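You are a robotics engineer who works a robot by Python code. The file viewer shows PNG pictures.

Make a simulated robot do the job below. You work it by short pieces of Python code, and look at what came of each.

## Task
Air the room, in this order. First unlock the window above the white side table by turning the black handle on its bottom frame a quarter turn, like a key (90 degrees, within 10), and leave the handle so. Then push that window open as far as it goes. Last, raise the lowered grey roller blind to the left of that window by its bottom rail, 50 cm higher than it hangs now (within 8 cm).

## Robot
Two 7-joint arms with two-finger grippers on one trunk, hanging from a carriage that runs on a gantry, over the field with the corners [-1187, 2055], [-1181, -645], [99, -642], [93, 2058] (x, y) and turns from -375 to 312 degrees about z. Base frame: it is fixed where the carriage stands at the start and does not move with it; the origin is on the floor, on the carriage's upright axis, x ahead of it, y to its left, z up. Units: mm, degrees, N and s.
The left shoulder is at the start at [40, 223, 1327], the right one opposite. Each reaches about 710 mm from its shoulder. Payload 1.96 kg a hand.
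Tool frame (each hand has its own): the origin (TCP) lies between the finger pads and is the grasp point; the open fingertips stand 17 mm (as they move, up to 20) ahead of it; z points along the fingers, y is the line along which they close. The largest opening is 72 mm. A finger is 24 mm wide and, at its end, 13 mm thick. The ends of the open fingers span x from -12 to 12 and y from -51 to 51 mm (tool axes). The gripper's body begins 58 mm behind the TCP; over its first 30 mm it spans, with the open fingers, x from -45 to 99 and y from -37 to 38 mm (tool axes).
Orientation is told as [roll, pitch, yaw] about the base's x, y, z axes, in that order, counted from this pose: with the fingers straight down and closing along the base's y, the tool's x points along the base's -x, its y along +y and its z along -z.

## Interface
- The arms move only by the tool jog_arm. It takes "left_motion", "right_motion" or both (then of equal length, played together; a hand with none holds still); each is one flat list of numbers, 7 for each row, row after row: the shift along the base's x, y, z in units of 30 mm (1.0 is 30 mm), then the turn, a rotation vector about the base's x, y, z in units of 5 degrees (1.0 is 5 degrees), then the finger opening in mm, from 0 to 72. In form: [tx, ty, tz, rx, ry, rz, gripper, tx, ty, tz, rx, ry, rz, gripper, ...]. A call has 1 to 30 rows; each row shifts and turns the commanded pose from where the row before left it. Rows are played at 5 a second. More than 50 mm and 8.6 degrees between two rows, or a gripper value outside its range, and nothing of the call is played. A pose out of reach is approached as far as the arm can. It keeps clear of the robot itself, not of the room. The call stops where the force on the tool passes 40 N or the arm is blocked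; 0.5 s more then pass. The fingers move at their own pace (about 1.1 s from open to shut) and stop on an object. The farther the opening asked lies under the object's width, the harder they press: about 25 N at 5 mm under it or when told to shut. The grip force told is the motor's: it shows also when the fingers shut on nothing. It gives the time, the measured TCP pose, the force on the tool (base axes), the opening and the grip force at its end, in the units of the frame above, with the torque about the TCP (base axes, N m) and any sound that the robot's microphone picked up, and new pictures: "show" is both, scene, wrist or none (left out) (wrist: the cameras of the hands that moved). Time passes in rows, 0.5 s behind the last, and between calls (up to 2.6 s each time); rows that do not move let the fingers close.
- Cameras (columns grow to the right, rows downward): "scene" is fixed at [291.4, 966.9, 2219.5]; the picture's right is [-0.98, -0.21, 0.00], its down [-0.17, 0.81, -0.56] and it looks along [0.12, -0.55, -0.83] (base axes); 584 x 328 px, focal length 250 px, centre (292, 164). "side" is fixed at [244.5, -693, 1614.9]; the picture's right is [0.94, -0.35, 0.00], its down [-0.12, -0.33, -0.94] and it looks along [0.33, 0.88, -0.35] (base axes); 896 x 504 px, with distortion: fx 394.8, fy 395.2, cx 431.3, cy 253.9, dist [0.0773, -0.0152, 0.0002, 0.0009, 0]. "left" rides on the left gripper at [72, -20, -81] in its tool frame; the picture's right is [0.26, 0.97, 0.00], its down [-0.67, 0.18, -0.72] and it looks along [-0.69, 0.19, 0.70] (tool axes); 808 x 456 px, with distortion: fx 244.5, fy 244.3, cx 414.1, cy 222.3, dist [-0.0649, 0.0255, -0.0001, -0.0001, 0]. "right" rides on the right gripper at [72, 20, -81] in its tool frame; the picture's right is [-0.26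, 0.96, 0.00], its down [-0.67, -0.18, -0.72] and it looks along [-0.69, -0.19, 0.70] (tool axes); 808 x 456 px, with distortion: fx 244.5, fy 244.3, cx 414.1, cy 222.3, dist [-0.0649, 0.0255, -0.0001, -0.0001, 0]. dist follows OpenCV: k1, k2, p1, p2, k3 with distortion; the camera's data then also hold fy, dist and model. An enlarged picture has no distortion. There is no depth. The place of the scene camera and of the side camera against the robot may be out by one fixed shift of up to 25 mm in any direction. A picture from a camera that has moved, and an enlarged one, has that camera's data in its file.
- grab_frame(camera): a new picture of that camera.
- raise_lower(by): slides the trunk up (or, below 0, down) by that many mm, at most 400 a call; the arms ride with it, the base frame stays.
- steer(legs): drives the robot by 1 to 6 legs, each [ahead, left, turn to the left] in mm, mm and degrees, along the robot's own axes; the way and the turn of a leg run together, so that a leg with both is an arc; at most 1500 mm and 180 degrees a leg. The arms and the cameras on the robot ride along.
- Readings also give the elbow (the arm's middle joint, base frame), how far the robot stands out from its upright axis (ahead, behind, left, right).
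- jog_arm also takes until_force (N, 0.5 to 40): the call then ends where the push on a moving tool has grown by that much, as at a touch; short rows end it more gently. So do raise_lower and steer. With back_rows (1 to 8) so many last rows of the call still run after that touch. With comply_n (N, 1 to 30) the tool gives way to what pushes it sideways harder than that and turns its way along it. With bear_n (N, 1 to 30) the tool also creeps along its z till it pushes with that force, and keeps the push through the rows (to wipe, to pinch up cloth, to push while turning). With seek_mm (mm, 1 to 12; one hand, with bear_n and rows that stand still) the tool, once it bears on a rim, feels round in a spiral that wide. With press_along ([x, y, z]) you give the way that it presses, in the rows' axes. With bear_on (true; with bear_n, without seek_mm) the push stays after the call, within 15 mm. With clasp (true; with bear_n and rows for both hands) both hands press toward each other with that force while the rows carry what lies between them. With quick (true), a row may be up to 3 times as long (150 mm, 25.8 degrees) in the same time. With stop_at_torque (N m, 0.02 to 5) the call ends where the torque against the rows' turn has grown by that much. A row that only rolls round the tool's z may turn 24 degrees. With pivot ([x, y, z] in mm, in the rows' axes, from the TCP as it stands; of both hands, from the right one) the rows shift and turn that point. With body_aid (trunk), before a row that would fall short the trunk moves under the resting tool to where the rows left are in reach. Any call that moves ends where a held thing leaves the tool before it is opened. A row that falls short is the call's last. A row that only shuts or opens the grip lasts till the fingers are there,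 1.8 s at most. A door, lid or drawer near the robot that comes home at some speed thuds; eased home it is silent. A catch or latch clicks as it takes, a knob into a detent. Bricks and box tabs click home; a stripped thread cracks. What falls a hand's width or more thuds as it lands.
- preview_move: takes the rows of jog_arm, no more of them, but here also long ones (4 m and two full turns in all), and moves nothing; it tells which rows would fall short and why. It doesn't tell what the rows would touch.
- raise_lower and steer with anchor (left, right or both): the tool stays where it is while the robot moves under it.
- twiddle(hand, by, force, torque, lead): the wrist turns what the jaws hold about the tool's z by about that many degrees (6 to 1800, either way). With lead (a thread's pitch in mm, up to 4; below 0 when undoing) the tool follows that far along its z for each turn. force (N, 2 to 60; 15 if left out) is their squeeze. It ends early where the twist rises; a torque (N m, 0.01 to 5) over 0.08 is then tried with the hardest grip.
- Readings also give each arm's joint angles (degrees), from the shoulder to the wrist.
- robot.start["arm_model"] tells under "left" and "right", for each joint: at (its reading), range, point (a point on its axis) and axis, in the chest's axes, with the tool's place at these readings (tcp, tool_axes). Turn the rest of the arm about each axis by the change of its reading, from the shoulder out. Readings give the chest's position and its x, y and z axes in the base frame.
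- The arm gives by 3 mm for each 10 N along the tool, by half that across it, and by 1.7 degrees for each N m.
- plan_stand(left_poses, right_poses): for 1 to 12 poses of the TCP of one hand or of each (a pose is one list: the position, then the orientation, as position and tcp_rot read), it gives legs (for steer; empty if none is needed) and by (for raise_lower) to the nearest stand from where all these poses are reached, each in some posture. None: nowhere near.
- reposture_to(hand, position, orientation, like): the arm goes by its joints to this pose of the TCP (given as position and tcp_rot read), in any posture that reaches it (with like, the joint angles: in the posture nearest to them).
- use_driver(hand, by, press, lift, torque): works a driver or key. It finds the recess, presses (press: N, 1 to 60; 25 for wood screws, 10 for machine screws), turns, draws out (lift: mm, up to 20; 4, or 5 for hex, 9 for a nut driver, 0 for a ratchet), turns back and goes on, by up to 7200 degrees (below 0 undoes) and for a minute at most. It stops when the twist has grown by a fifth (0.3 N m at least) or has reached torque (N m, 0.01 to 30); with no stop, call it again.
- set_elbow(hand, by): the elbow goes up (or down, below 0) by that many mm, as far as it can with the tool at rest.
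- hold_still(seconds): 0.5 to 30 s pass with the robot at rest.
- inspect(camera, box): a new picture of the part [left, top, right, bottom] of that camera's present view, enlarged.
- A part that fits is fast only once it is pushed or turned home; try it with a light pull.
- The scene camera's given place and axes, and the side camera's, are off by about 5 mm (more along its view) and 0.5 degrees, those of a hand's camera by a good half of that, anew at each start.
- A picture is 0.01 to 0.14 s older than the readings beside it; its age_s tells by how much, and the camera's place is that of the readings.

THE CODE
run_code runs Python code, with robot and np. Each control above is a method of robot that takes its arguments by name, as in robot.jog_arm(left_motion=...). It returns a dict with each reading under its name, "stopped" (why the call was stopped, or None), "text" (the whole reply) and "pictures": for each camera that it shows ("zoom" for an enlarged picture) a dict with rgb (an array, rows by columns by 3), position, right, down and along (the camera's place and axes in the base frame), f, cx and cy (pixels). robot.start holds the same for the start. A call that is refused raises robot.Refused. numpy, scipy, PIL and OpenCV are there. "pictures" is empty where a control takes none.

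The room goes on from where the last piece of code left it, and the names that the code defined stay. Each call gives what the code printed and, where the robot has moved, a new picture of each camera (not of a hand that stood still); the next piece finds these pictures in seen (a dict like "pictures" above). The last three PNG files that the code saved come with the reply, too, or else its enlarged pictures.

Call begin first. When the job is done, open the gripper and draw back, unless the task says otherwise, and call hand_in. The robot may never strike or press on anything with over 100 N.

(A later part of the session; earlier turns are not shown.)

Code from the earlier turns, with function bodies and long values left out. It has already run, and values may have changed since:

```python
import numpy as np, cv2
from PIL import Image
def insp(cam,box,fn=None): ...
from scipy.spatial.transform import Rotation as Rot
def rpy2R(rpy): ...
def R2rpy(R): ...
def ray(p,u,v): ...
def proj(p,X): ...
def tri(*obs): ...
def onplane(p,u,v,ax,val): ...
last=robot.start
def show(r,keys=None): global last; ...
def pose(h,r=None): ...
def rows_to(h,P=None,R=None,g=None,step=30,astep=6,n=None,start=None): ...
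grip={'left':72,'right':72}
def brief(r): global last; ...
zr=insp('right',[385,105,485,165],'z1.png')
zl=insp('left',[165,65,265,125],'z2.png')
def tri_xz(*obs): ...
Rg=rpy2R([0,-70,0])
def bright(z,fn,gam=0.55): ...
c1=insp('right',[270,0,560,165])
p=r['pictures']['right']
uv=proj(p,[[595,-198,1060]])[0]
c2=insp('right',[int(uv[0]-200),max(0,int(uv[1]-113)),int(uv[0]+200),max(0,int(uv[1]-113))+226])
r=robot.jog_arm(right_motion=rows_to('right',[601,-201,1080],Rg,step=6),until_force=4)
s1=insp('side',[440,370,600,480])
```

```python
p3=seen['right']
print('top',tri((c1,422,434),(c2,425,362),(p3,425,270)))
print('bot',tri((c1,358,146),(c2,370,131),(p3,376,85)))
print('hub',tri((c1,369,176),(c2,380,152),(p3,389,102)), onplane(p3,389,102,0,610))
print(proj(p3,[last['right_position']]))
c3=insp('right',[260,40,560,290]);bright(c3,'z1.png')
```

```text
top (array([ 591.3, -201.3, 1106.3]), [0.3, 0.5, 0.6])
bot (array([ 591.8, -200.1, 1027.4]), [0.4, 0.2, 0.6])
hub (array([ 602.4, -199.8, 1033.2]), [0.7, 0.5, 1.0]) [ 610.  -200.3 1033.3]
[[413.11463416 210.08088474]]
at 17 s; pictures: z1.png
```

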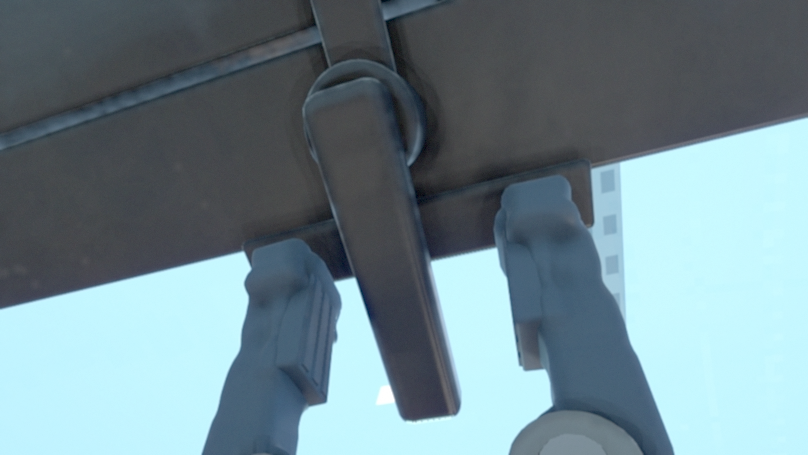

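```python
grip['right']=0
r=robot.jog_arm(right_motion=[0,0,0,0,0,0,24]*2+[0,0,0,0,0,0,0]*4);brief(r)
for s in (1,-1):
    piv=np.array([600,-200.5,1034])-pose('right')[0]
    try: print(s,robot.preview_move(right_motion=[0,0,0,s*1.0,0,0,0]*18,pivot=piv.tolist())['text'])
    except Exception as e: print(e)
```

```text
t 19.0 stopped: None
  left [271.8, 225.7, 1081.0] [0.2, -30.1, -0.1] F [0.5, -0.2, -0.5] M [0.01, 0.01, 0.01] op 72.3 0.0 q [118.8, 49.9, 43.9, 143.6, 58.3, 36.8, -6.6] el [162.1, 411.5, 1398.9]
  right [600.3, -204.7, 1078.8] [0.2, -70.1, -0.7] F [1.4, -5.3, 0.7] M [-0.04, -0.01, -0.26] op 18.0 25.3 q [98.5, -1.8, 3.2, 61.4, 4.1, 33.0, 0.5] el [252.2, -214.7, 1338.1]
  > left_mean force: [-0.05, 0.13, -0.08]
  > right_mean force: [0.83, -2.62, -0.2]
  > right joints allow a turn about the tool's z of: [320.0, -210.0]
  base [-51.2, 1.2, 0.0] chest [-48.7, -1.5, 1327.2]
1 right hand would fall short: row 18 (row 18: the arm is stretched; short by 6.0 mm and 5.0 degrees; the last pose is in reach with the trunk moved by -100.0 mm; with body_aid the robot looks for a place from which the rows are in reach)
-1 right hand would fall short: row 17, 18 (row 17: the arm is stretched; short by 4.0 mm and 4.0 degrees; the last pose is in reach with the trunk moved by -150.0 mm; with body_aid the robot looks for a place from which the rows are in reach)
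at 19 s; pictures: scene, right, side
```

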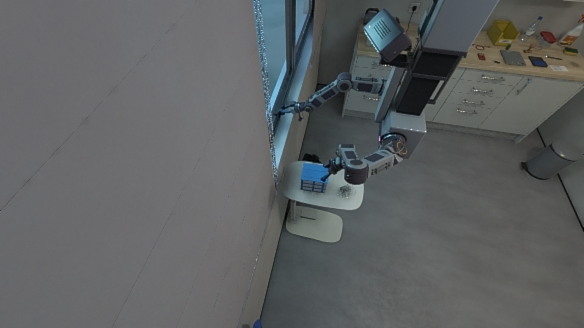

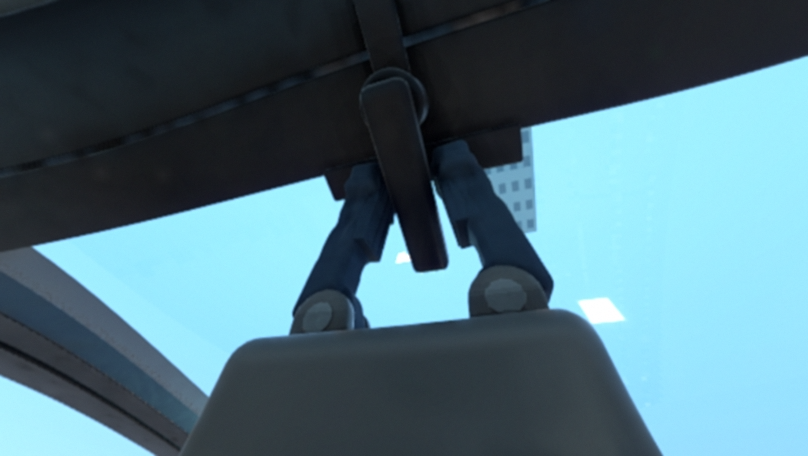

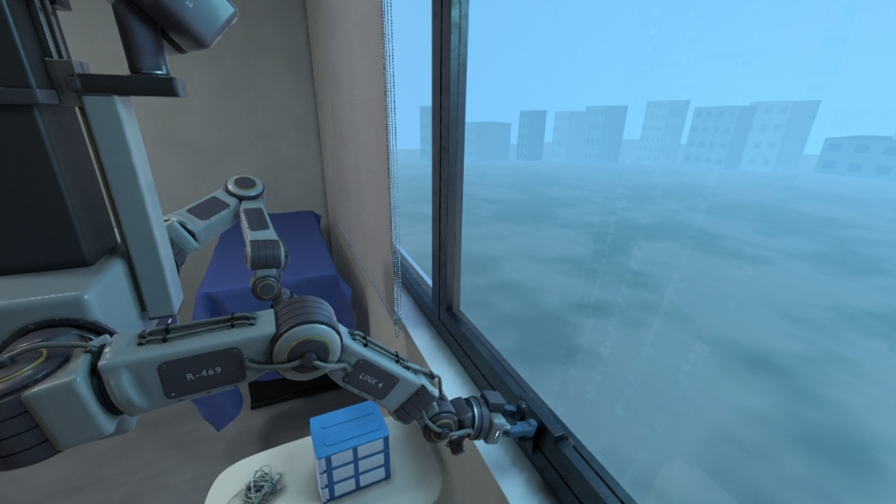

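```python
grip['right']=44
r=robot.jog_arm(right_motion=[0,0,0,0,0,0,44]*3);brief(r)
r=robot.steer(legs=[[80,0,0]],anchor='right');brief(r)
for s in (1,-1):
    piv=np.array([600,-202,1034])-pose('right')[0]
    print(s,robot.preview_move(right_motion=[0,0,0,s*1.0,0,0,0]*19,pivot=piv.tolist())['text'])
```

```text
t 21.0 stopped: None
  left [272.9, 226.8, 1080.3] [0.2, -30.1, -0.1] F [-0.9, -0.3, 0.0] M [-0.05, 0.01, -0.02] op 72.3 0.1 q [118.8, 49.9, 43.9, 143.6, 58.3, 36.8, -6.6] el [162.1, 411.5, 1398.9]
  right [600.4, -204.9, 1078.8] [0.2, -70.1, -0.7] F [-0.4, 0.0, 0.0] M [-0.01, 0.01, -0.01] op 44.1 0.1 q [98.5, -1.7, 3.1, 61.3, 4.1, 32.9, 0.5] el [252.2, -214.7, 1338.1]
  > left_mean force: [-0.19, -0.28, 0.02]
  > right_mean force: [-0.09, -0.17, 0.11]
  > right joints allow a turn about the tool's z of: [320.0, -210.0]
  base [-51.2, 1.2, 0.0] chest [-49.5, -0.0, 1328.3]
t 23.3 stopped: None
  left [351.0, 227.2, 1080.8] [0.2, -30.1, -0.1] F [-0.4, -0.3, 0.3] M [-0.04, -0.03, 0.0] op 72.3 0.1 q [118.8, 49.9, 43.9, 143.6, 58.3, 36.7, -6.6] el [239.3, 409.0, 1398.9]
  right [601.4, -202.8, 1078.8] [0.3, -70.0, -0.8] F [0.1, 0.4, 1.0] M [-0.01, 0.0, -0.03] op 44.1 0.1 q [109.1, -1.0, 4.8, 90.5, 6.8, 51.3, 2.4] el [323.7, -218.1, 1388.2]
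  base [32.2, 1.1, 0.1] chest [28.9, -0.1, 1328.1]
1 every row is in reach
-1 every row is in reach
at 23 s; pictures: scene, right, left, side
```

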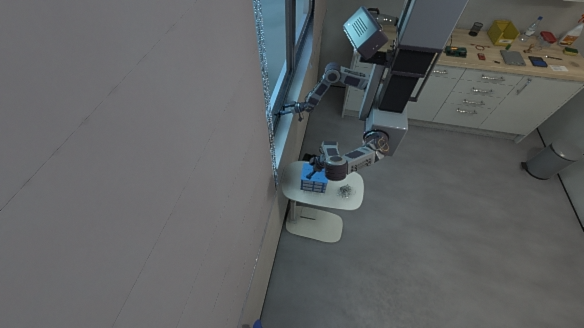

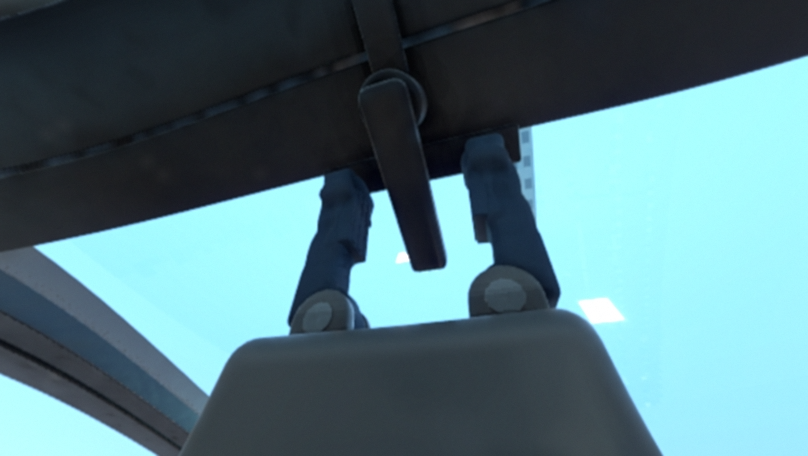

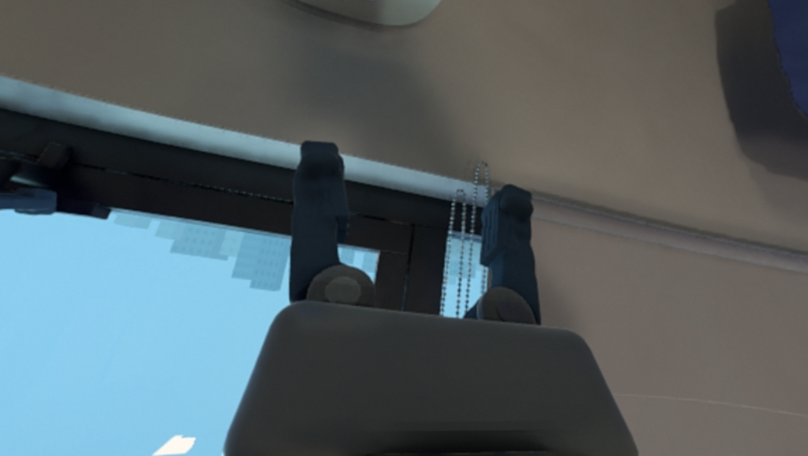

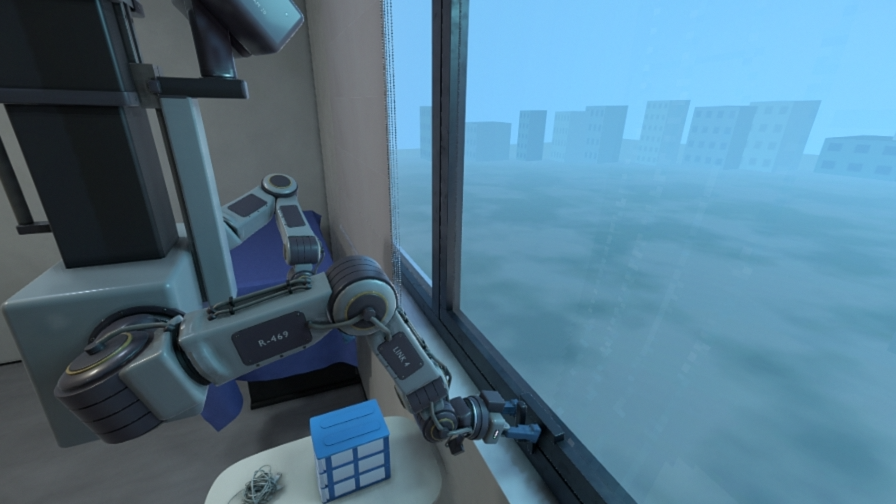

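```python
grip['right']=0
r=robot.jog_arm(right_motion=[0,0,0,0,0,0,24]*2+[0,0,0,0,0,0,0]*4);brief(r)
HUB=np.array([600,-202,1034.])
P0,Rstart=pose('right')
def turned():
    return Rot.from_matrix(pose('right')[1]@Rstart.T).as_rotvec(degrees=True).round(1)
piv=HUB-pose('right')[0];piv[0]=0
r=robot.jog_arm(right_motion=[0,0,0,0.3,0,0,0]*6,pivot=piv.tolist(),until_force=14,stop_at_torque=0.5);brief(r)
print(turned())
```

```text
t 25.2 stopped: None
  left [351.3, 226.8, 1080.8] [0.2, -30.1, -0.1] F [0.7, -0.4, -0.2] M [0.02, -0.01, 0.03] op 72.3 0.0 q [118.8, 49.9, 43.9, 143.7, 58.3, 36.8, -6.6] el [239.3, 409.0, 1398.9]
  right [600.6, -204.7, 1078.4] [0.1, -70.0, -0.7] F [1.5, -2.7, 0.5] M [0.0, 0.0, -0.03] op 18.0 25.2 q [109.1, -1.0, 4.8, 90.4, 6.8, 51.3, 2.4] el [323.6, -218.3, 1388.1]
  > left_mean force: [0.01, 0.17, 0.01]
  > right_mean force: [0.38, -1.17, 0.02]
  > right joints allow a turn about the tool's z of: [320.0, -210.0]
  base [32.2, 1.1, 0.1] chest [29.2, -0.4, 1328.1]
t 27.3 stopped: None
  left [352.3, 228.2, 1079.9] [0.2, -30.1, -0.1] F [-0.8, 0.0, 0.1] M [0.0, -0.01, 0.0] op 72.3 0.1 q [118.8, 49.9, 43.9, 143.6, 58.3, 36.8, -6.6] el [239.3, 409.0, 1398.9]
  right [600.5, -208.7, 1077.8] [24.3, -68.2, -23.1] F [0.7, 5.0, 0.2] M [-0.22, 0.02, 0.02] op 18.0 24.9 q [109.0, 0.6, 0.8, 90.5, -4.5, 51.5, 3.8] el [322.2, -223.3, 1383.0]
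  > right joints allow a turn about the tool's z of: [300.0, -210.0]
  base [32.2, 1.2, 0.1] chest [29.0, -0.3, 1328.9]
[ 8.8 -0.   0.3]
at 27 s; pictures: scene, right, side
```

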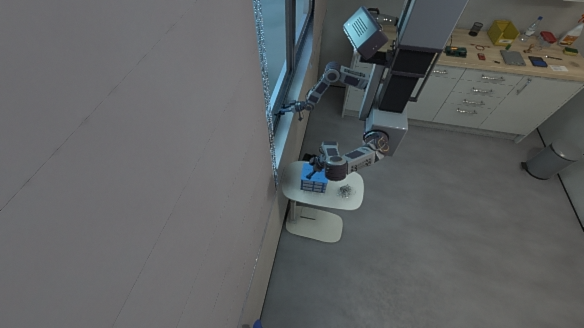

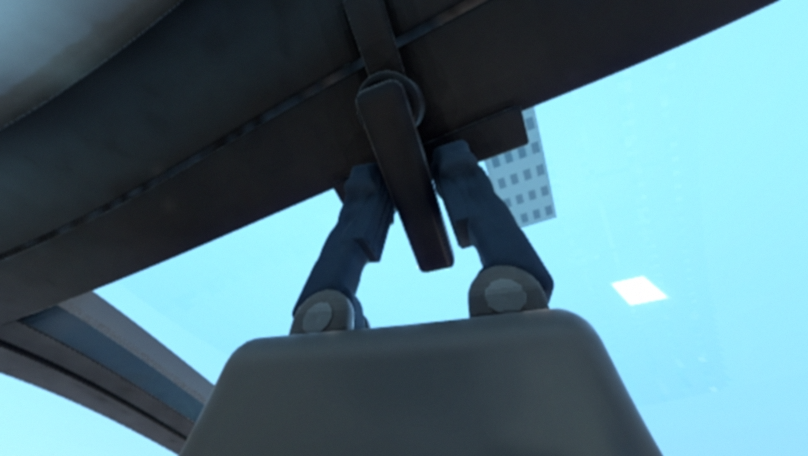

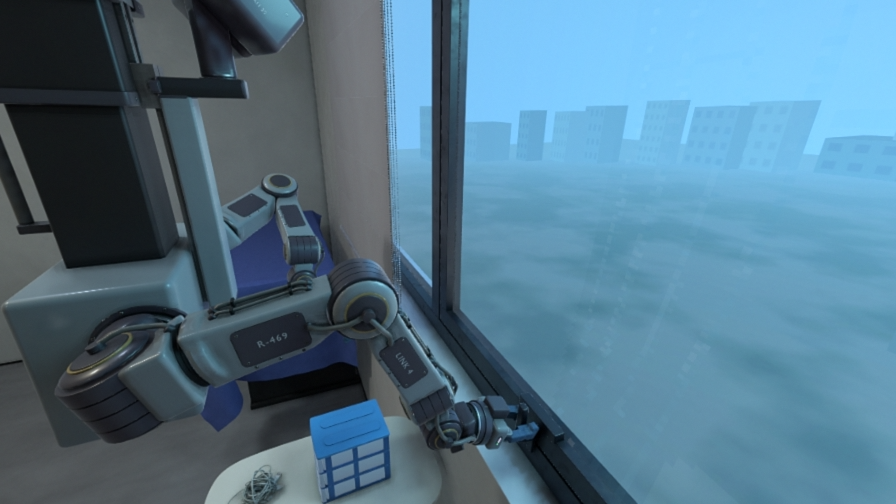

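```python
piv0=np.array([0,0.5,-44.5])
def turn(deg,n,uf=16,tq=0.6):
    Rrel=pose('right')[1]@Rstart.T
    pv=Rrel@piv0
    r=robot.jog_arm(right_motion=[0,0,0,deg/n/5,0,0,0]*n,pivot=pv.tolist(),until_force=uf,stop_at_torque=tq);brief(r)
    Rrel=pose('right')[1]@Rstart.T
    F=np.array(r['right_force']);M=np.array(r['right_moment'])
    print('turned',turned(),'F local',(Rrel.T@F).round(1),'hub est',(pose('right')[0]+Rrel@piv0).round(1),'T hub',(M+np.cross(-Rrel@piv0/1000,F)).round(2))
    return r
r=turn(15,6)
if r['stopped'] is None: r=turn(15,6)
```

```text
t 29.0 stopped: None
  left [352.4, 228.4, 1079.9] [0.2, -30.1, -0.1] F [-0.6, 0.0, 1.0] M [-0.02, 0.0, 0.0] op 72.3 0.0 q [118.8, 49.9, 43.9, 143.6, 58.3, 36.8, -6.7] el [239.3, 409.0, 1398.9]
  right [600.9, -218.7, 1075.3] [52.4, -59.1, -48.5] F [0.5, 6.9, 2.5] M [-0.1, -0.09, 0.2] op 18.0 25.0 q [106.8, 3.9, -4.8, 88.4, -22.4, 51.4, 6.7] el [324.5, -246.0, 1377.2]
  > right joints allow a turn about the tool's z of: [280.0, -220.0]
  base [32.2, 1.2, 0.1] chest [29.1, -0.1, 1328.9]
turned [24.  -0.2  0.2] F local [ 0.5  7.3 -0.5] hub est [ 601.  -200.2 1034.8] T hub [-0.43 -0.07  0.21]
t 31.1 stopped: None
  left [352.4, 228.4, 1079.8] [0.2, -30.1, -0.1] F [-0.1, 0.0, 0.0] M [0.0, -0.02, 0.0] op 72.3 0.0 q [118.8, 49.9, 43.9, 143.6, 58.3, 36.8, -6.6] el [239.3, 409.0, 1398.9]
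  right [601.6, -226.0, 1072.2] [67.4, -46.5, -60.4] F [-3.2, 7.3, 8.1] M [0.07, -0.11, 0.13] op 18.0 25.0 q [102.1, 7.9, -8.3, 83.2, -38.4, 50.4, 10.2] el [323.1, -261.9, 1355.5]
  > right joints allow a turn about the tool's z of: [260.0, -240.0]
  base [32.2, 1.1, 0.1] chest [29.0, -0.1, 1329.0]
turned [39.4 -0.3  0.4] F local [-3.1 10.8  1.6] hub est [ 601.7 -197.4 1038.1] T hub [-0.41 -0.22  0.04]
at 31 s; pictures: scene, right, side
```

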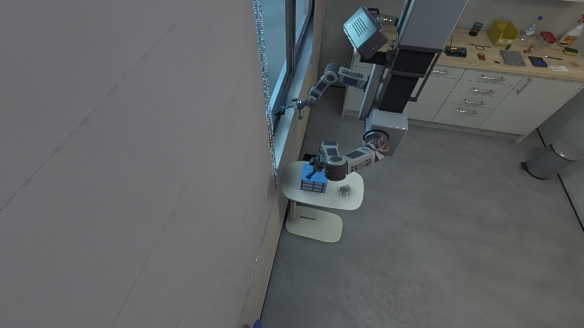

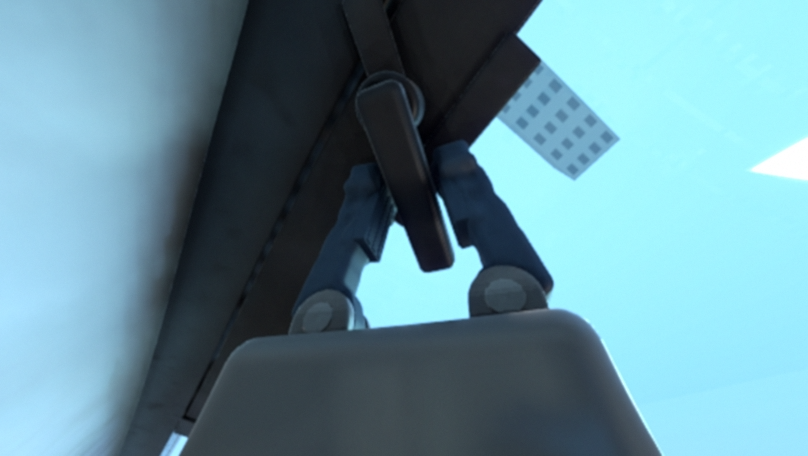

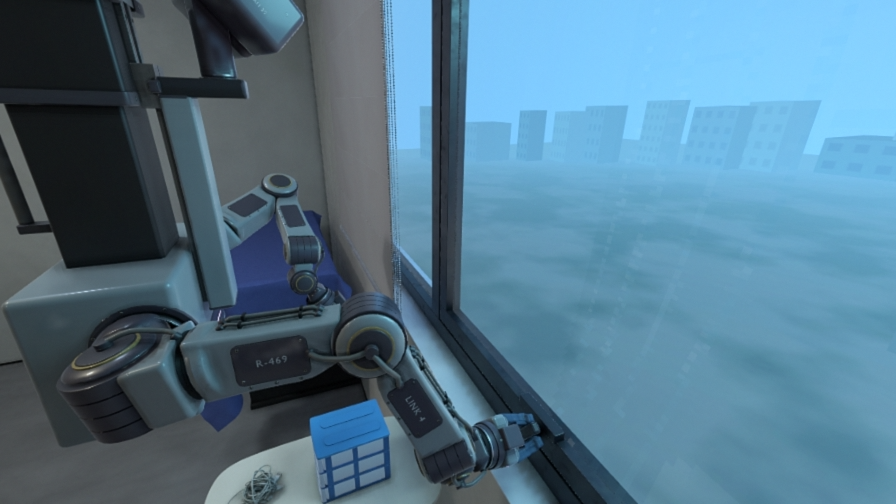

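```python
r=turn(16,6)
if r['stopped'] is None and np.linalg.norm(r['right_force'])<20: r=turn(16,6)
```

```text
t 32.9 stopped: None
  left [352.6, 228.5, 1080.0] [0.2, -30.1, -0.1] F [0.1, 0.0, -0.3] M [0.0, -0.01, 0.03] op 72.3 0.0 q [118.8, 49.9, 43.9, 143.6, 58.3, 36.8, -6.6] el [239.3, 409.0, 1398.9]
  right [600.8, -236.2, 1062.6] [76.7, -32.2, -66.2] F [-1.6, 9.1, 9.1] M [0.15, -0.16, 0.15] op 18.0 24.6 q [95.4, 12.7, -8.2, 75.3, -50.9, 48.7, 15.8] el [321.5, -283.9, 1325.2]
  > right joints allow a turn about the tool's z of: [250.0, -270.0]
  base [32.2, 1.1, 0.1] chest [29.3, -0.1, 1329.0]
turned [55.4 -0.3  0.5] F local [-1.5 12.7 -2.3] hub est [ 600.8 -199.3 1037.7] T hub [-0.41 -0.2   0.09]
t 34.8 stopped: None
  left [352.7, 228.4, 1080.0] [0.2, -30.1, -0.1] F [0.2, 0.3, 0.3] M [0.01, 0.0, 0.0] op 72.3 0.0 q [118.8, 49.9, 43.9, 143.6, 58.3, 36.8, -6.6] el [239.3, 409.0, 1398.9]
  right [601.3, -242.3, 1051.6] [83.3, -17.1, -68.7] F [-1.7, 6.8, 11.4] M [0.23, -0.09, 0.18] op 18.0 25.8 q [87.0, 17.0, -4.8, 64.7, -59.3, 46.2, 24.6] el [315.3, -303.6, 1290.5]
  > right joints allow a turn about the tool's z of: [230.0, -360.0]
  base [32.2, 1.2, 0.1] chest [29.3, -0.2, 1329.0]
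turned [71.6 -0.   0.6] F local [-1.6 13.  -2.9] hub est [ 601.1 -199.9 1038.1] T hub [-0.35 -0.12  0.11]
at 35 s; pictures: scene, right, side
```

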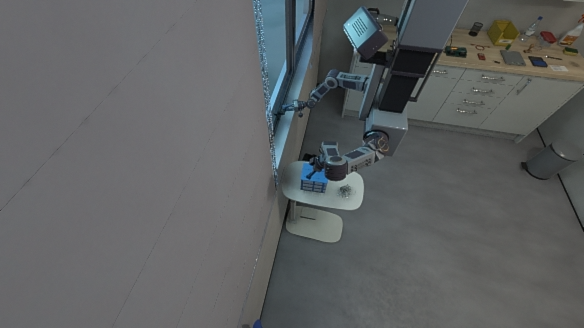

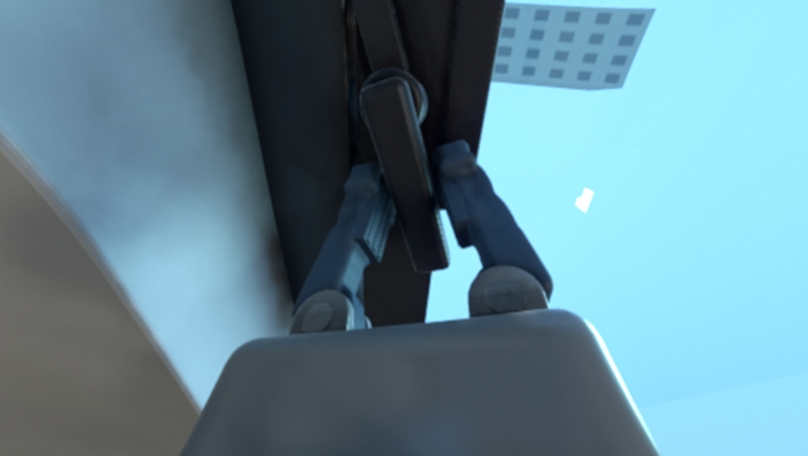

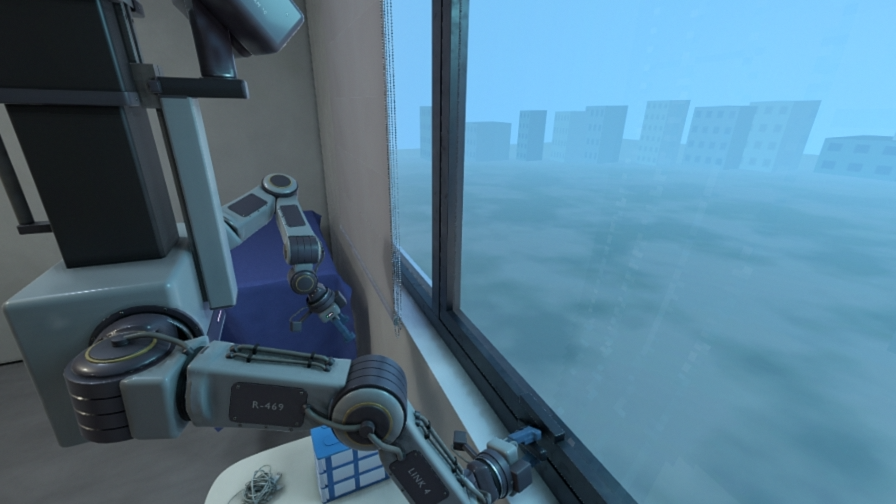

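```python
r=turn(10,5,uf=10,tq=0.4)
if r['stopped'] is None and np.linalg.norm(r['right_force'])<20: r=turn(8.4,6,uf=8,tq=0.3)
```

```text
t 36.4 stopped: None
  left [352.8, 228.2, 1080.1] [0.2, -30.1, -0.1] F [-0.6, 0.4, -0.6] M [-0.03, -0.04, -0.03] op 72.3 0.0 q [118.8, 49.9, 43.9, 143.6, 58.3, 36.8, -6.6] el [239.3, 409.0, 1398.9]
  right [602.3, -243.7, 1046.2] [87.0, -7.8, -69.6] F [-1.5, 7.4, 11.3] M [0.16, -0.06, 0.12] op 18.0 24.7 q [80.8, 18.8, -1.4, 57.0, -62.5, 45.3, 31.5] el [306.9, -308.0, 1264.1]
  > right joints allow a turn about the tool's z of: [230.0, -360.0]
  base [32.2, 1.1, 0.1] chest [29.4, -0.3, 1329.0]
turned [81.6 -0.2  0.6] F local [-1.4 12.3 -5.7] hub est [ 602.1 -199.6 1040.2] T hub [-0.38 -0.07  0.06]
t 38.1 stopped: None
  left [352.8, 228.2, 1080.1] [0.2, -30.1, -0.1] F [0.5, 0.3, -0.1] M [0.02, -0.04, 0.0] op 72.3 0.0 q [118.8, 49.9, 43.9, 143.6, 58.3, 36.8, -6.6] el [239.3, 409.0, 1398.9]
  right [601.5, -244.0, 1040.5] [89.9, -0.4, -69.9] F [-4.2, 7.5, 15.5] M [-0.04, -0.19, 0.12] op 18.0 25.0 q [75.9, 19.7, 1.9, 50.6, -64.0, 44.6, 37.9] el [303.2, -312.3, 1244.5]
  > right joints allow a turn about the tool's z of: [220.0, -360.0]
  base [32.2, 1.2, 0.1] chest [29.3, -0.3, 1329.0]
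turned [89.6 -0.4  0.6] F local [-4.  15.6 -7.4] hub est [ 601.4 -199.5 1040.7] T hub [-0.73 -0.19 -0.07]
at 38 s; pictures: scene, right, side
```

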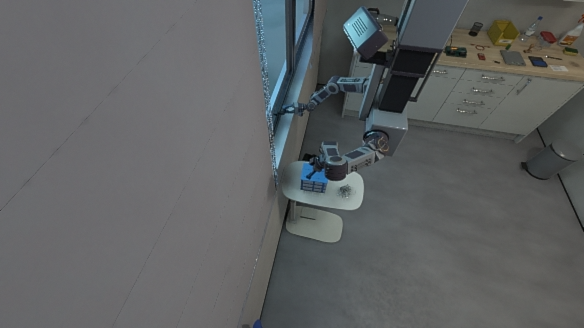

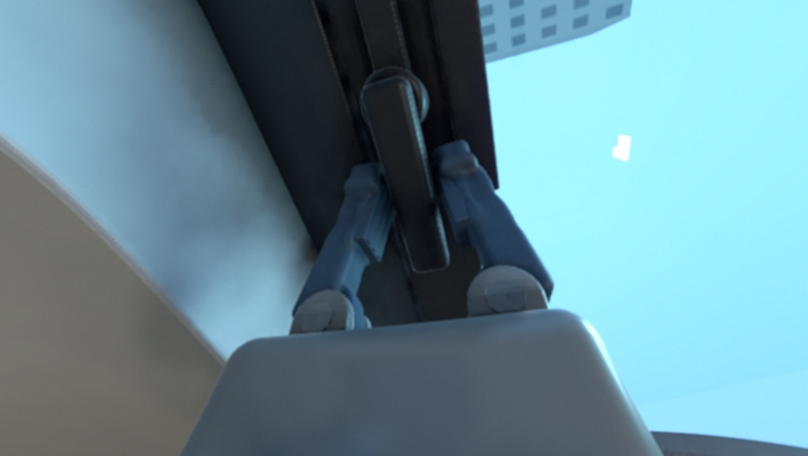

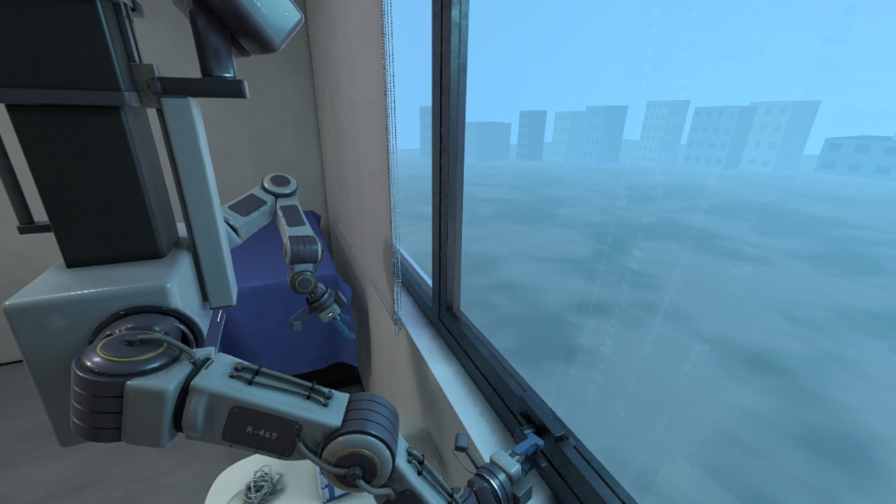

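```python
grip['right']=36
r=robot.jog_arm(right_motion=[0,0,0,0,0,0,36]*4);brief(r)
r=robot.jog_arm(right_motion=[-10/30,0,0,0,0,0,36]*7,until_force=6);brief(r)
d1=robot.grab_frame(camera='right')['pictures']['right']
uv=proj(d1,[[595,-215,1036]])[0];print(uv)
d2=insp('right',[int(uv[0]-200),max(0,int(uv[1]-113)),int(uv[0]+200),max(0,int(uv[1]-113))+226]);bright(d2,'z1.png')
s2=insp('side',[470,370,620,480]);bright(s2,'z2.png',0.7)
```

```text
t 40.3 stopped: None
  left [352.6, 227.6, 1079.5] [0.2, -30.1, -0.1] F [0.0, 0.3, -0.9] M [0.02, 0.0, 0.0] op 72.3 0.0 q [118.8, 49.9, 43.9, 143.7, 58.3, 36.7, -6.6] el [239.3, 409.0, 1398.9]
  right [601.7, -243.9, 1040.7] [89.8, -0.4, -69.8] F [0.6, 0.5, -0.2] M [-0.03, 0.02, 0.0] op 36.3 0.1 q [75.9, 19.6, 2.0, 50.5, -63.8, 44.5, 38.1] el [303.2, -312.3, 1244.5]
  > left_mean force: [-0.08, -0.05, 0.16]
  > right_mean force: [-0.1, 0.27, -0.27]
  > right joints allow a turn about the tool's z of: [220.0, -360.0]
  base [32.2, 1.1, 0.1] chest [29.0, -0.4, 1328.9]
t 43.7 stopped: None
  left [352.6, 227.5, 1079.3] [0.2, -30.1, -0.1] F [0.5, 0.1, 0.6] M [0.02, -0.01, 0.02] op 72.3 0.0 q [118.6, 49.9, 43.9, 143.6, 58.2, 36.9, -6.7] el [239.3, 409.0, 1398.9]
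  right [529.8, -247.1, 1033.8] [89.2, -0.3, -70.0] F [-0.2, 0.0, 0.5] M [0.0, 0.03, 0.04] op 36.3 0.0 q [75.6, 27.4, 6.5, 70.2, -82.8, 41.3, 9.9] el [287.7, -340.5, 1241.7]
  > right joints allow a turn about the tool's z of: [180.0, -180.0]
  base [32.2, 1.1, 0.1] chest [30.0, 0.3, 1328.4]
[415.9576168  125.06801822]
at 44 s; pictures: scene, right, side, z1.png, z2.png
```

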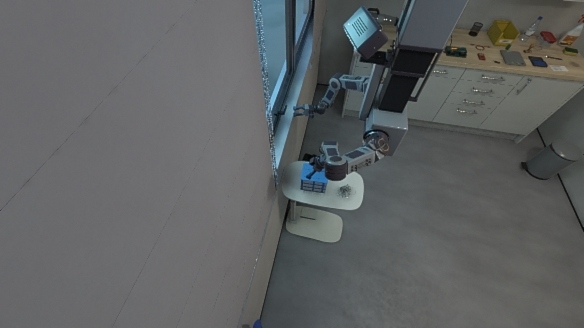

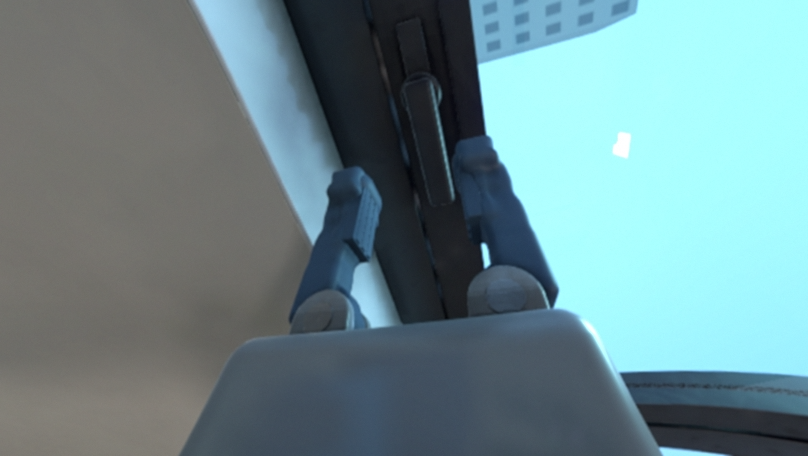

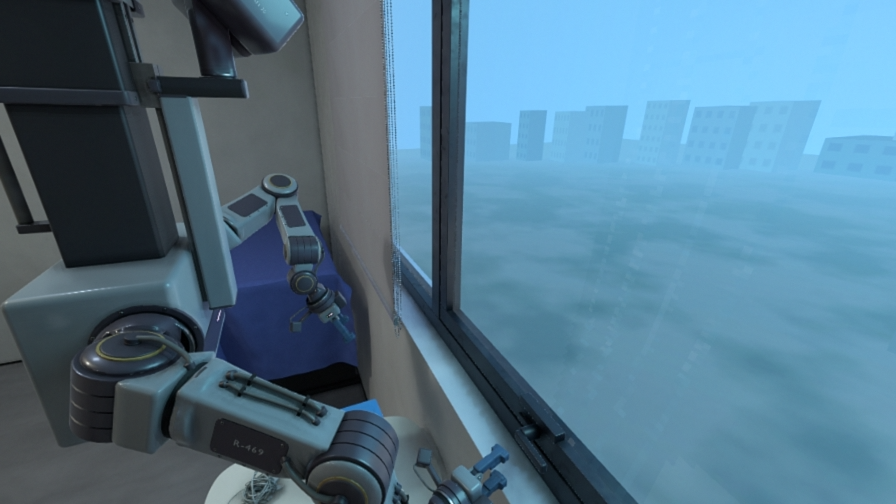

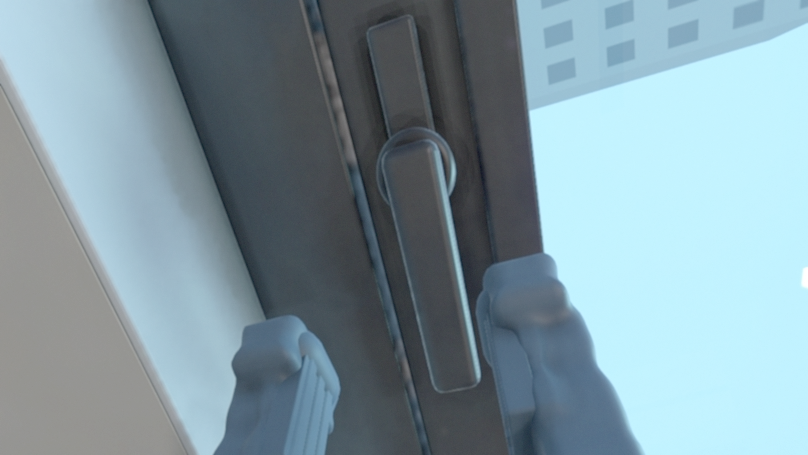

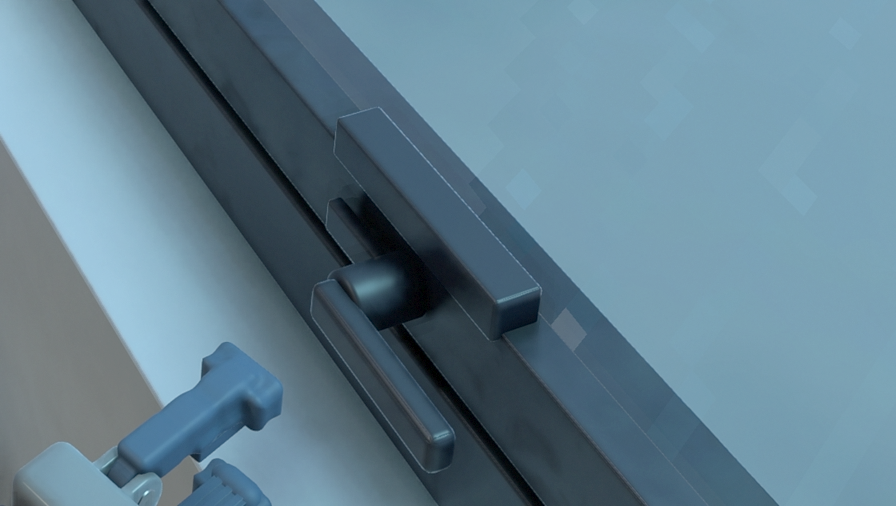

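```python
a=onplane(d2,383,162,0,592);b=onplane(d2,434,385,0,592);print(a,b,np.degrees(np.arctan2(b[2]-a[2],a[1]-b[1])))
a=onplane(d2,311,0,0,633);b=onplane(d2,423,450,0,633);print(a,b,np.degrees(np.arctan2(b[2]-a[2],a[1]-b[1])))
grip['right']=0
r=robot.jog_arm(right_motion=rows_to('right',[520,-240,1080],None,g=36,step=15));brief(r)
rows=rows_to('right',[540,-160,1072],rpy2R([0,-75,0]),g=0,step=15)
print(robot.preview_move(right_motion=rows)['text'])
r=robot.jog_arm(right_motion=rows);brief(r)
```

```text
[ 592.  -193.7 1034.4] [ 592.  -267.4 1034.4] 0.0
[ 633.  -138.2 1017.8] [ 633.  -315.5 1016.9] -0.29083902235054454
t 45.0 stopped: None
  left [352.6, 227.6, 1079.4] [0.2, -30.1, -0.1] F [-1.3, -0.7, 0.3] M [-0.01, -0.03, 0.0] op 72.3 0.0 q [118.7, 49.9, 43.9, 143.6, 58.2, 36.9, -6.7] el [239.3, 409.0, 1398.9]
  right [520.4, -239.6, 1081.6] [89.2, -0.2, -70.0] F [1.0, 0.2, 0.1] M [-0.01, -0.01, 0.0] op 36.3 0.0 q [86.1, 33.2, 8.6, 87.9, -83.3, 36.5, -0.9] el [286.1, -362.0, 1285.2]
  > right joints allow a turn about the tool's z of: [190.0, -170.0]
  base [32.2, 1.1, 0.1] chest [30.0, 0.4, 1328.1]
every row is in reach
t 48.4 stopped: None
  left [352.6, 227.6, 1079.4] [0.2, -30.1, -0.1] F [0.1, -0.3, 0.2] M [0.02, 0.02, 0.0] op 72.3 0.0 q [118.6, 49.9, 43.9, 143.5, 58.2, 36.9, -6.7] el [239.3, 409.0, 1398.9]
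  right [539.6, -160.6, 1070.9] [-0.7, -75.1, 1.0] F [0.2, 0.1, -0.4] M [-0.02, -0.03, 0.03] op 0.0 20.8 q [98.1, 20.6, 25.9, 102.2, -22.6, 70.8, -53.8] el [317.7, -303.1, 1342.2]
  > right joints allow a turn about the tool's z of: [340.0, -220.0]
  base [32.2, 1.1, 0.1] chest [30.0, 0.3, 1328.5]
at 48 s; pictures: scene, right, side
```

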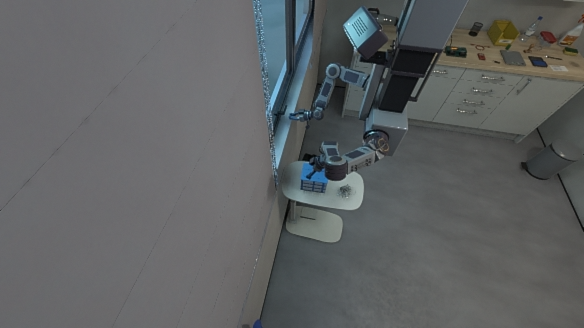

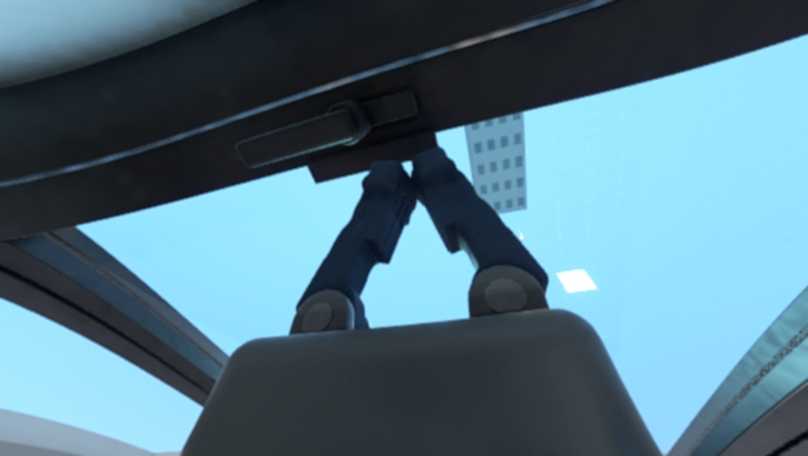

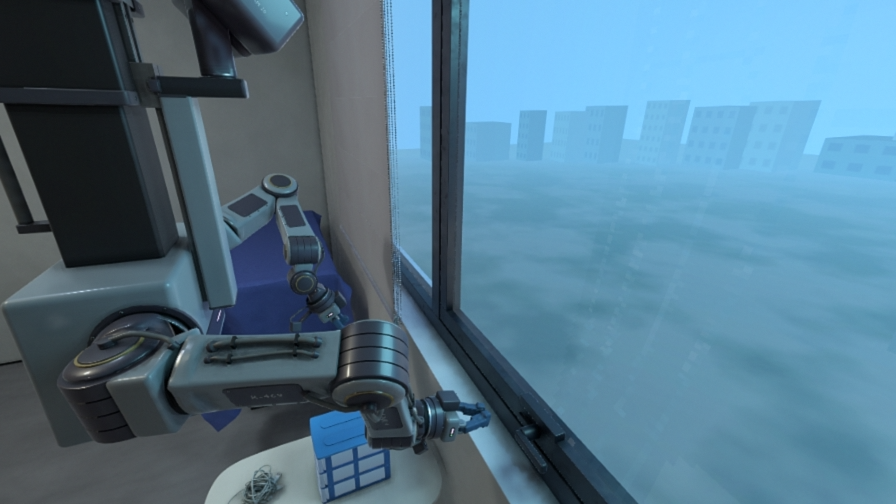

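```python
a=np.radians(12)
zt=np.array([np.cos(a),0,-np.sin(a)]);xt=np.array([0,1.,0]);Rp=np.stack([xt,np.cross(zt,xt),zt],1)
rows=rows_to('right',[560,-168,1075],Rp,g=0,step=15)
print(robot.preview_move(right_motion=rows)['text'])
r=robot.jog_arm(right_motion=rows);brief(r)
r=robot.steer(legs=[[60,0,0]],anchor='right');brief(r)
print(robot.preview_move(right_motion=[1,0,0,0,0,0,0]*12)['text'])
```

```text
every row is in reach
t 52.3 stopped: None
  left [352.6, 227.6, 1079.4] [0.2, -30.1, -0.1] F [-0.1, 0.6, 0.0] M [0.0, -0.01, 0.01] op 72.3 0.1 q [120.5, 50.0, 44.4, 144.4, 59.4, 35.2, -5.5] el [236.5, 407.7, 1393.9]
  right [560.8, -168.2, 1076.1] [77.8, 0.1, -90.0] F [0.4, -0.2, 0.5] M [0.04, -0.01, -0.02] op 0.0 21.2 q [79.4, 34.6, 49.8, 96.2, -43.8, 59.9, -5.2] el [288.4, -353.4, 1263.6]
  > right joints allow a turn about the tool's z of: [240.0, -310.0]
  base [32.2, 1.1, 0.1] chest [30.0, 1.1, 1320.3]
t 54.2 stopped: None
  left [411.2, 228.4, 1079.9] [0.2, -30.1, -0.1] F [-0.3, 0.2, 0.2] M [0.0, -0.01, -0.01] op 72.3 0.0 q [120.5, 50.0, 44.4, 144.4, 59.4, 35.2, -5.5] el [296.0, 409.1, 1398.2]
  right [559.5, -167.9, 1075.2] [77.7, 0.2, -89.9] F [-0.2, 0.2, -0.6] M [0.0, 0.03, -0.05] op 0.0 21.8 q [81.8, 28.4, 32.0, 106.0, -80.9, 68.0, -26.9] el [357.1, -333.1, 1261.2]
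  base [89.5, 0.6, -0.1] chest [88.3, -0.6, 1321.4]
right hand would fall short: row 8, 9, 10, 11, 12 (row 8: the arm is stretched; short by 11.0 mm and 0.0 degrees; no clear posture reaches the last pose from here; with body_aid the robot looks for a place from which the rows are in reach)
at 54 s; pictures: scene, right, left, side
```

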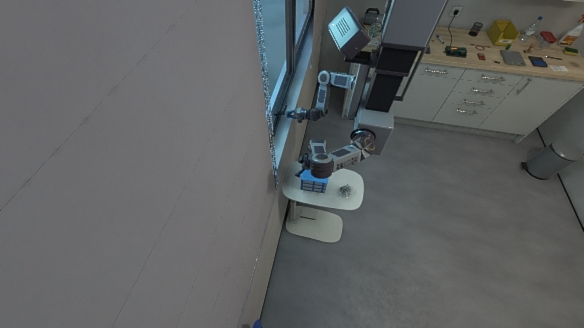

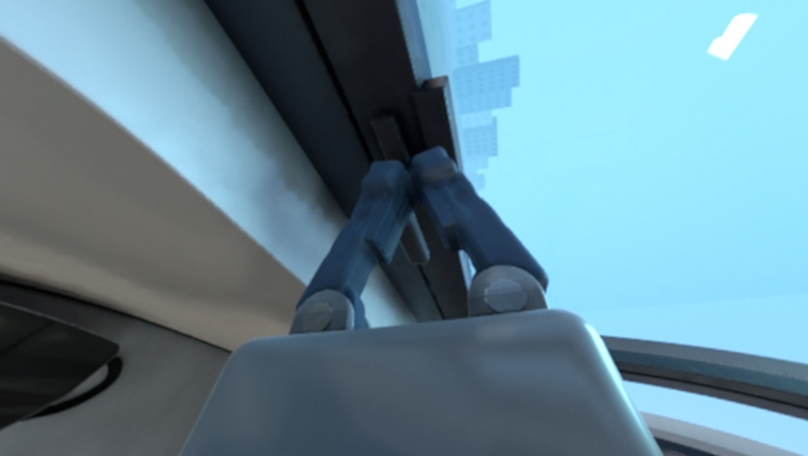

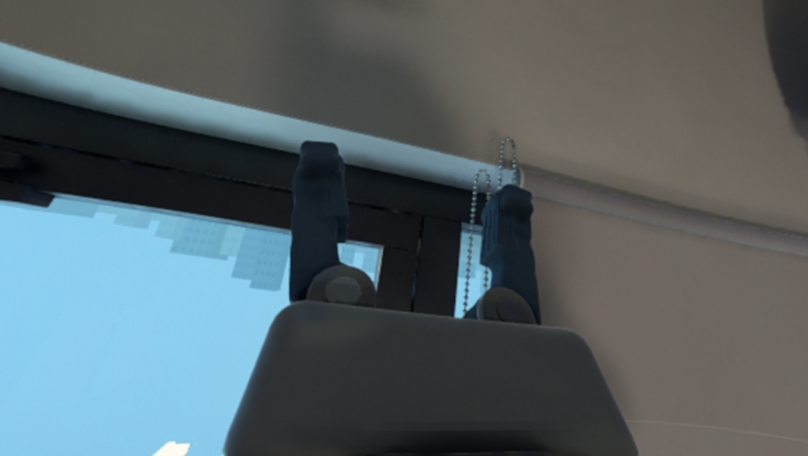

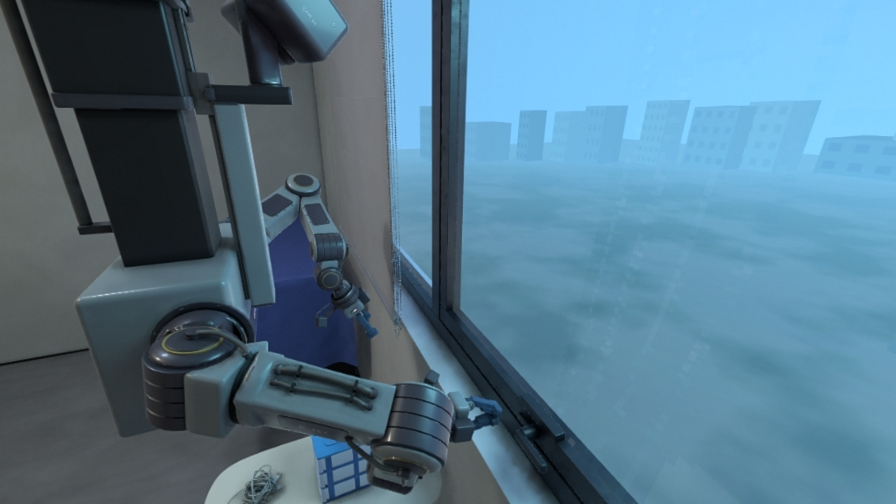

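```python
r=robot.jog_arm(right_motion=rows_to('right',[595,-168,1071],Rp,step=10),until_force=4);brief(r)
e1=robot.grab_frame(camera='right')['pictures']['right'];bright(e1,'z1.png')
r=robot.jog_arm(right_motion=[0.1,0,0,0,0,0,0]*9,until_force=3);brief(r)
e2=insp('right',[260,40,560,290]);bright(e2,'z2.png')
s2=insp('side',[470,370,620,480]);bright(s2,'z3.png',0.7)
```

```text
t 56.3 stopped: None
  left [411.5, 228.4, 1079.9] [0.2, -30.1, -0.1] F [0.5, 0.5, -0.1] M [0.0, 0.0, -0.01] op 72.3 0.1 q [120.5, 50.0, 44.4, 144.4, 59.4, 35.2, -5.5] el [296.0, 409.1, 1398.2]
  right [594.9, -168.3, 1072.3] [77.9, 0.1, -89.9] F [-0.6, -0.5, -0.3] M [0.03, 0.02, 0.02] op 0.0 21.9 q [81.0, 32.7, 41.6, 100.1, -56.3, 63.7, -10.8] el [351.1, -349.4, 1265.0]
  > right joints allow a turn about the tool's z of: [250.0, -320.0]
  base [89.6, 0.6, -0.1] chest [88.6, -0.6, 1321.4]
t 58.9 stopped: stopped in row 9 (right hand): the force on the tool changed by as much as was asked; the commanded pose now lies on the row's line, as far along as the tool got
  left [411.4, 228.3, 1079.9] [0.2, -30.1, -0.1] F [0.9, 0.8, 0.1] M [0.02, -0.01, 0.03] op 72.3 0.1 q [120.5, 50.0, 44.4, 144.4, 59.4, 35.2, -5.5] el [296.0, 409.1, 1398.2]
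  right [619.9, -167.5, 1071.8] [77.9, 0.0, -89.9] F [0.2, -0.1, 0.3] M [0.0, 0.01, 0.01] op 0.0 21.3 q [79.8, 33.6, 47.9, 95.5, -44.7, 60.4, -4.2] el [347.7, -350.5, 1263.7]
  > right joints allow a turn about the tool's z of: [240.0, -310.0]
  > stopped in row 9 (right hand): the force on the tool changed by as much as was asked; the commanded pose now lies on the row's line, as far along as the tool got
  base [89.6, 0.6, -0.1] chest [88.5, -0.6, 1321.4]
at 59 s; pictures: scene, right, side, z1.png, z2.png, z3.png
```

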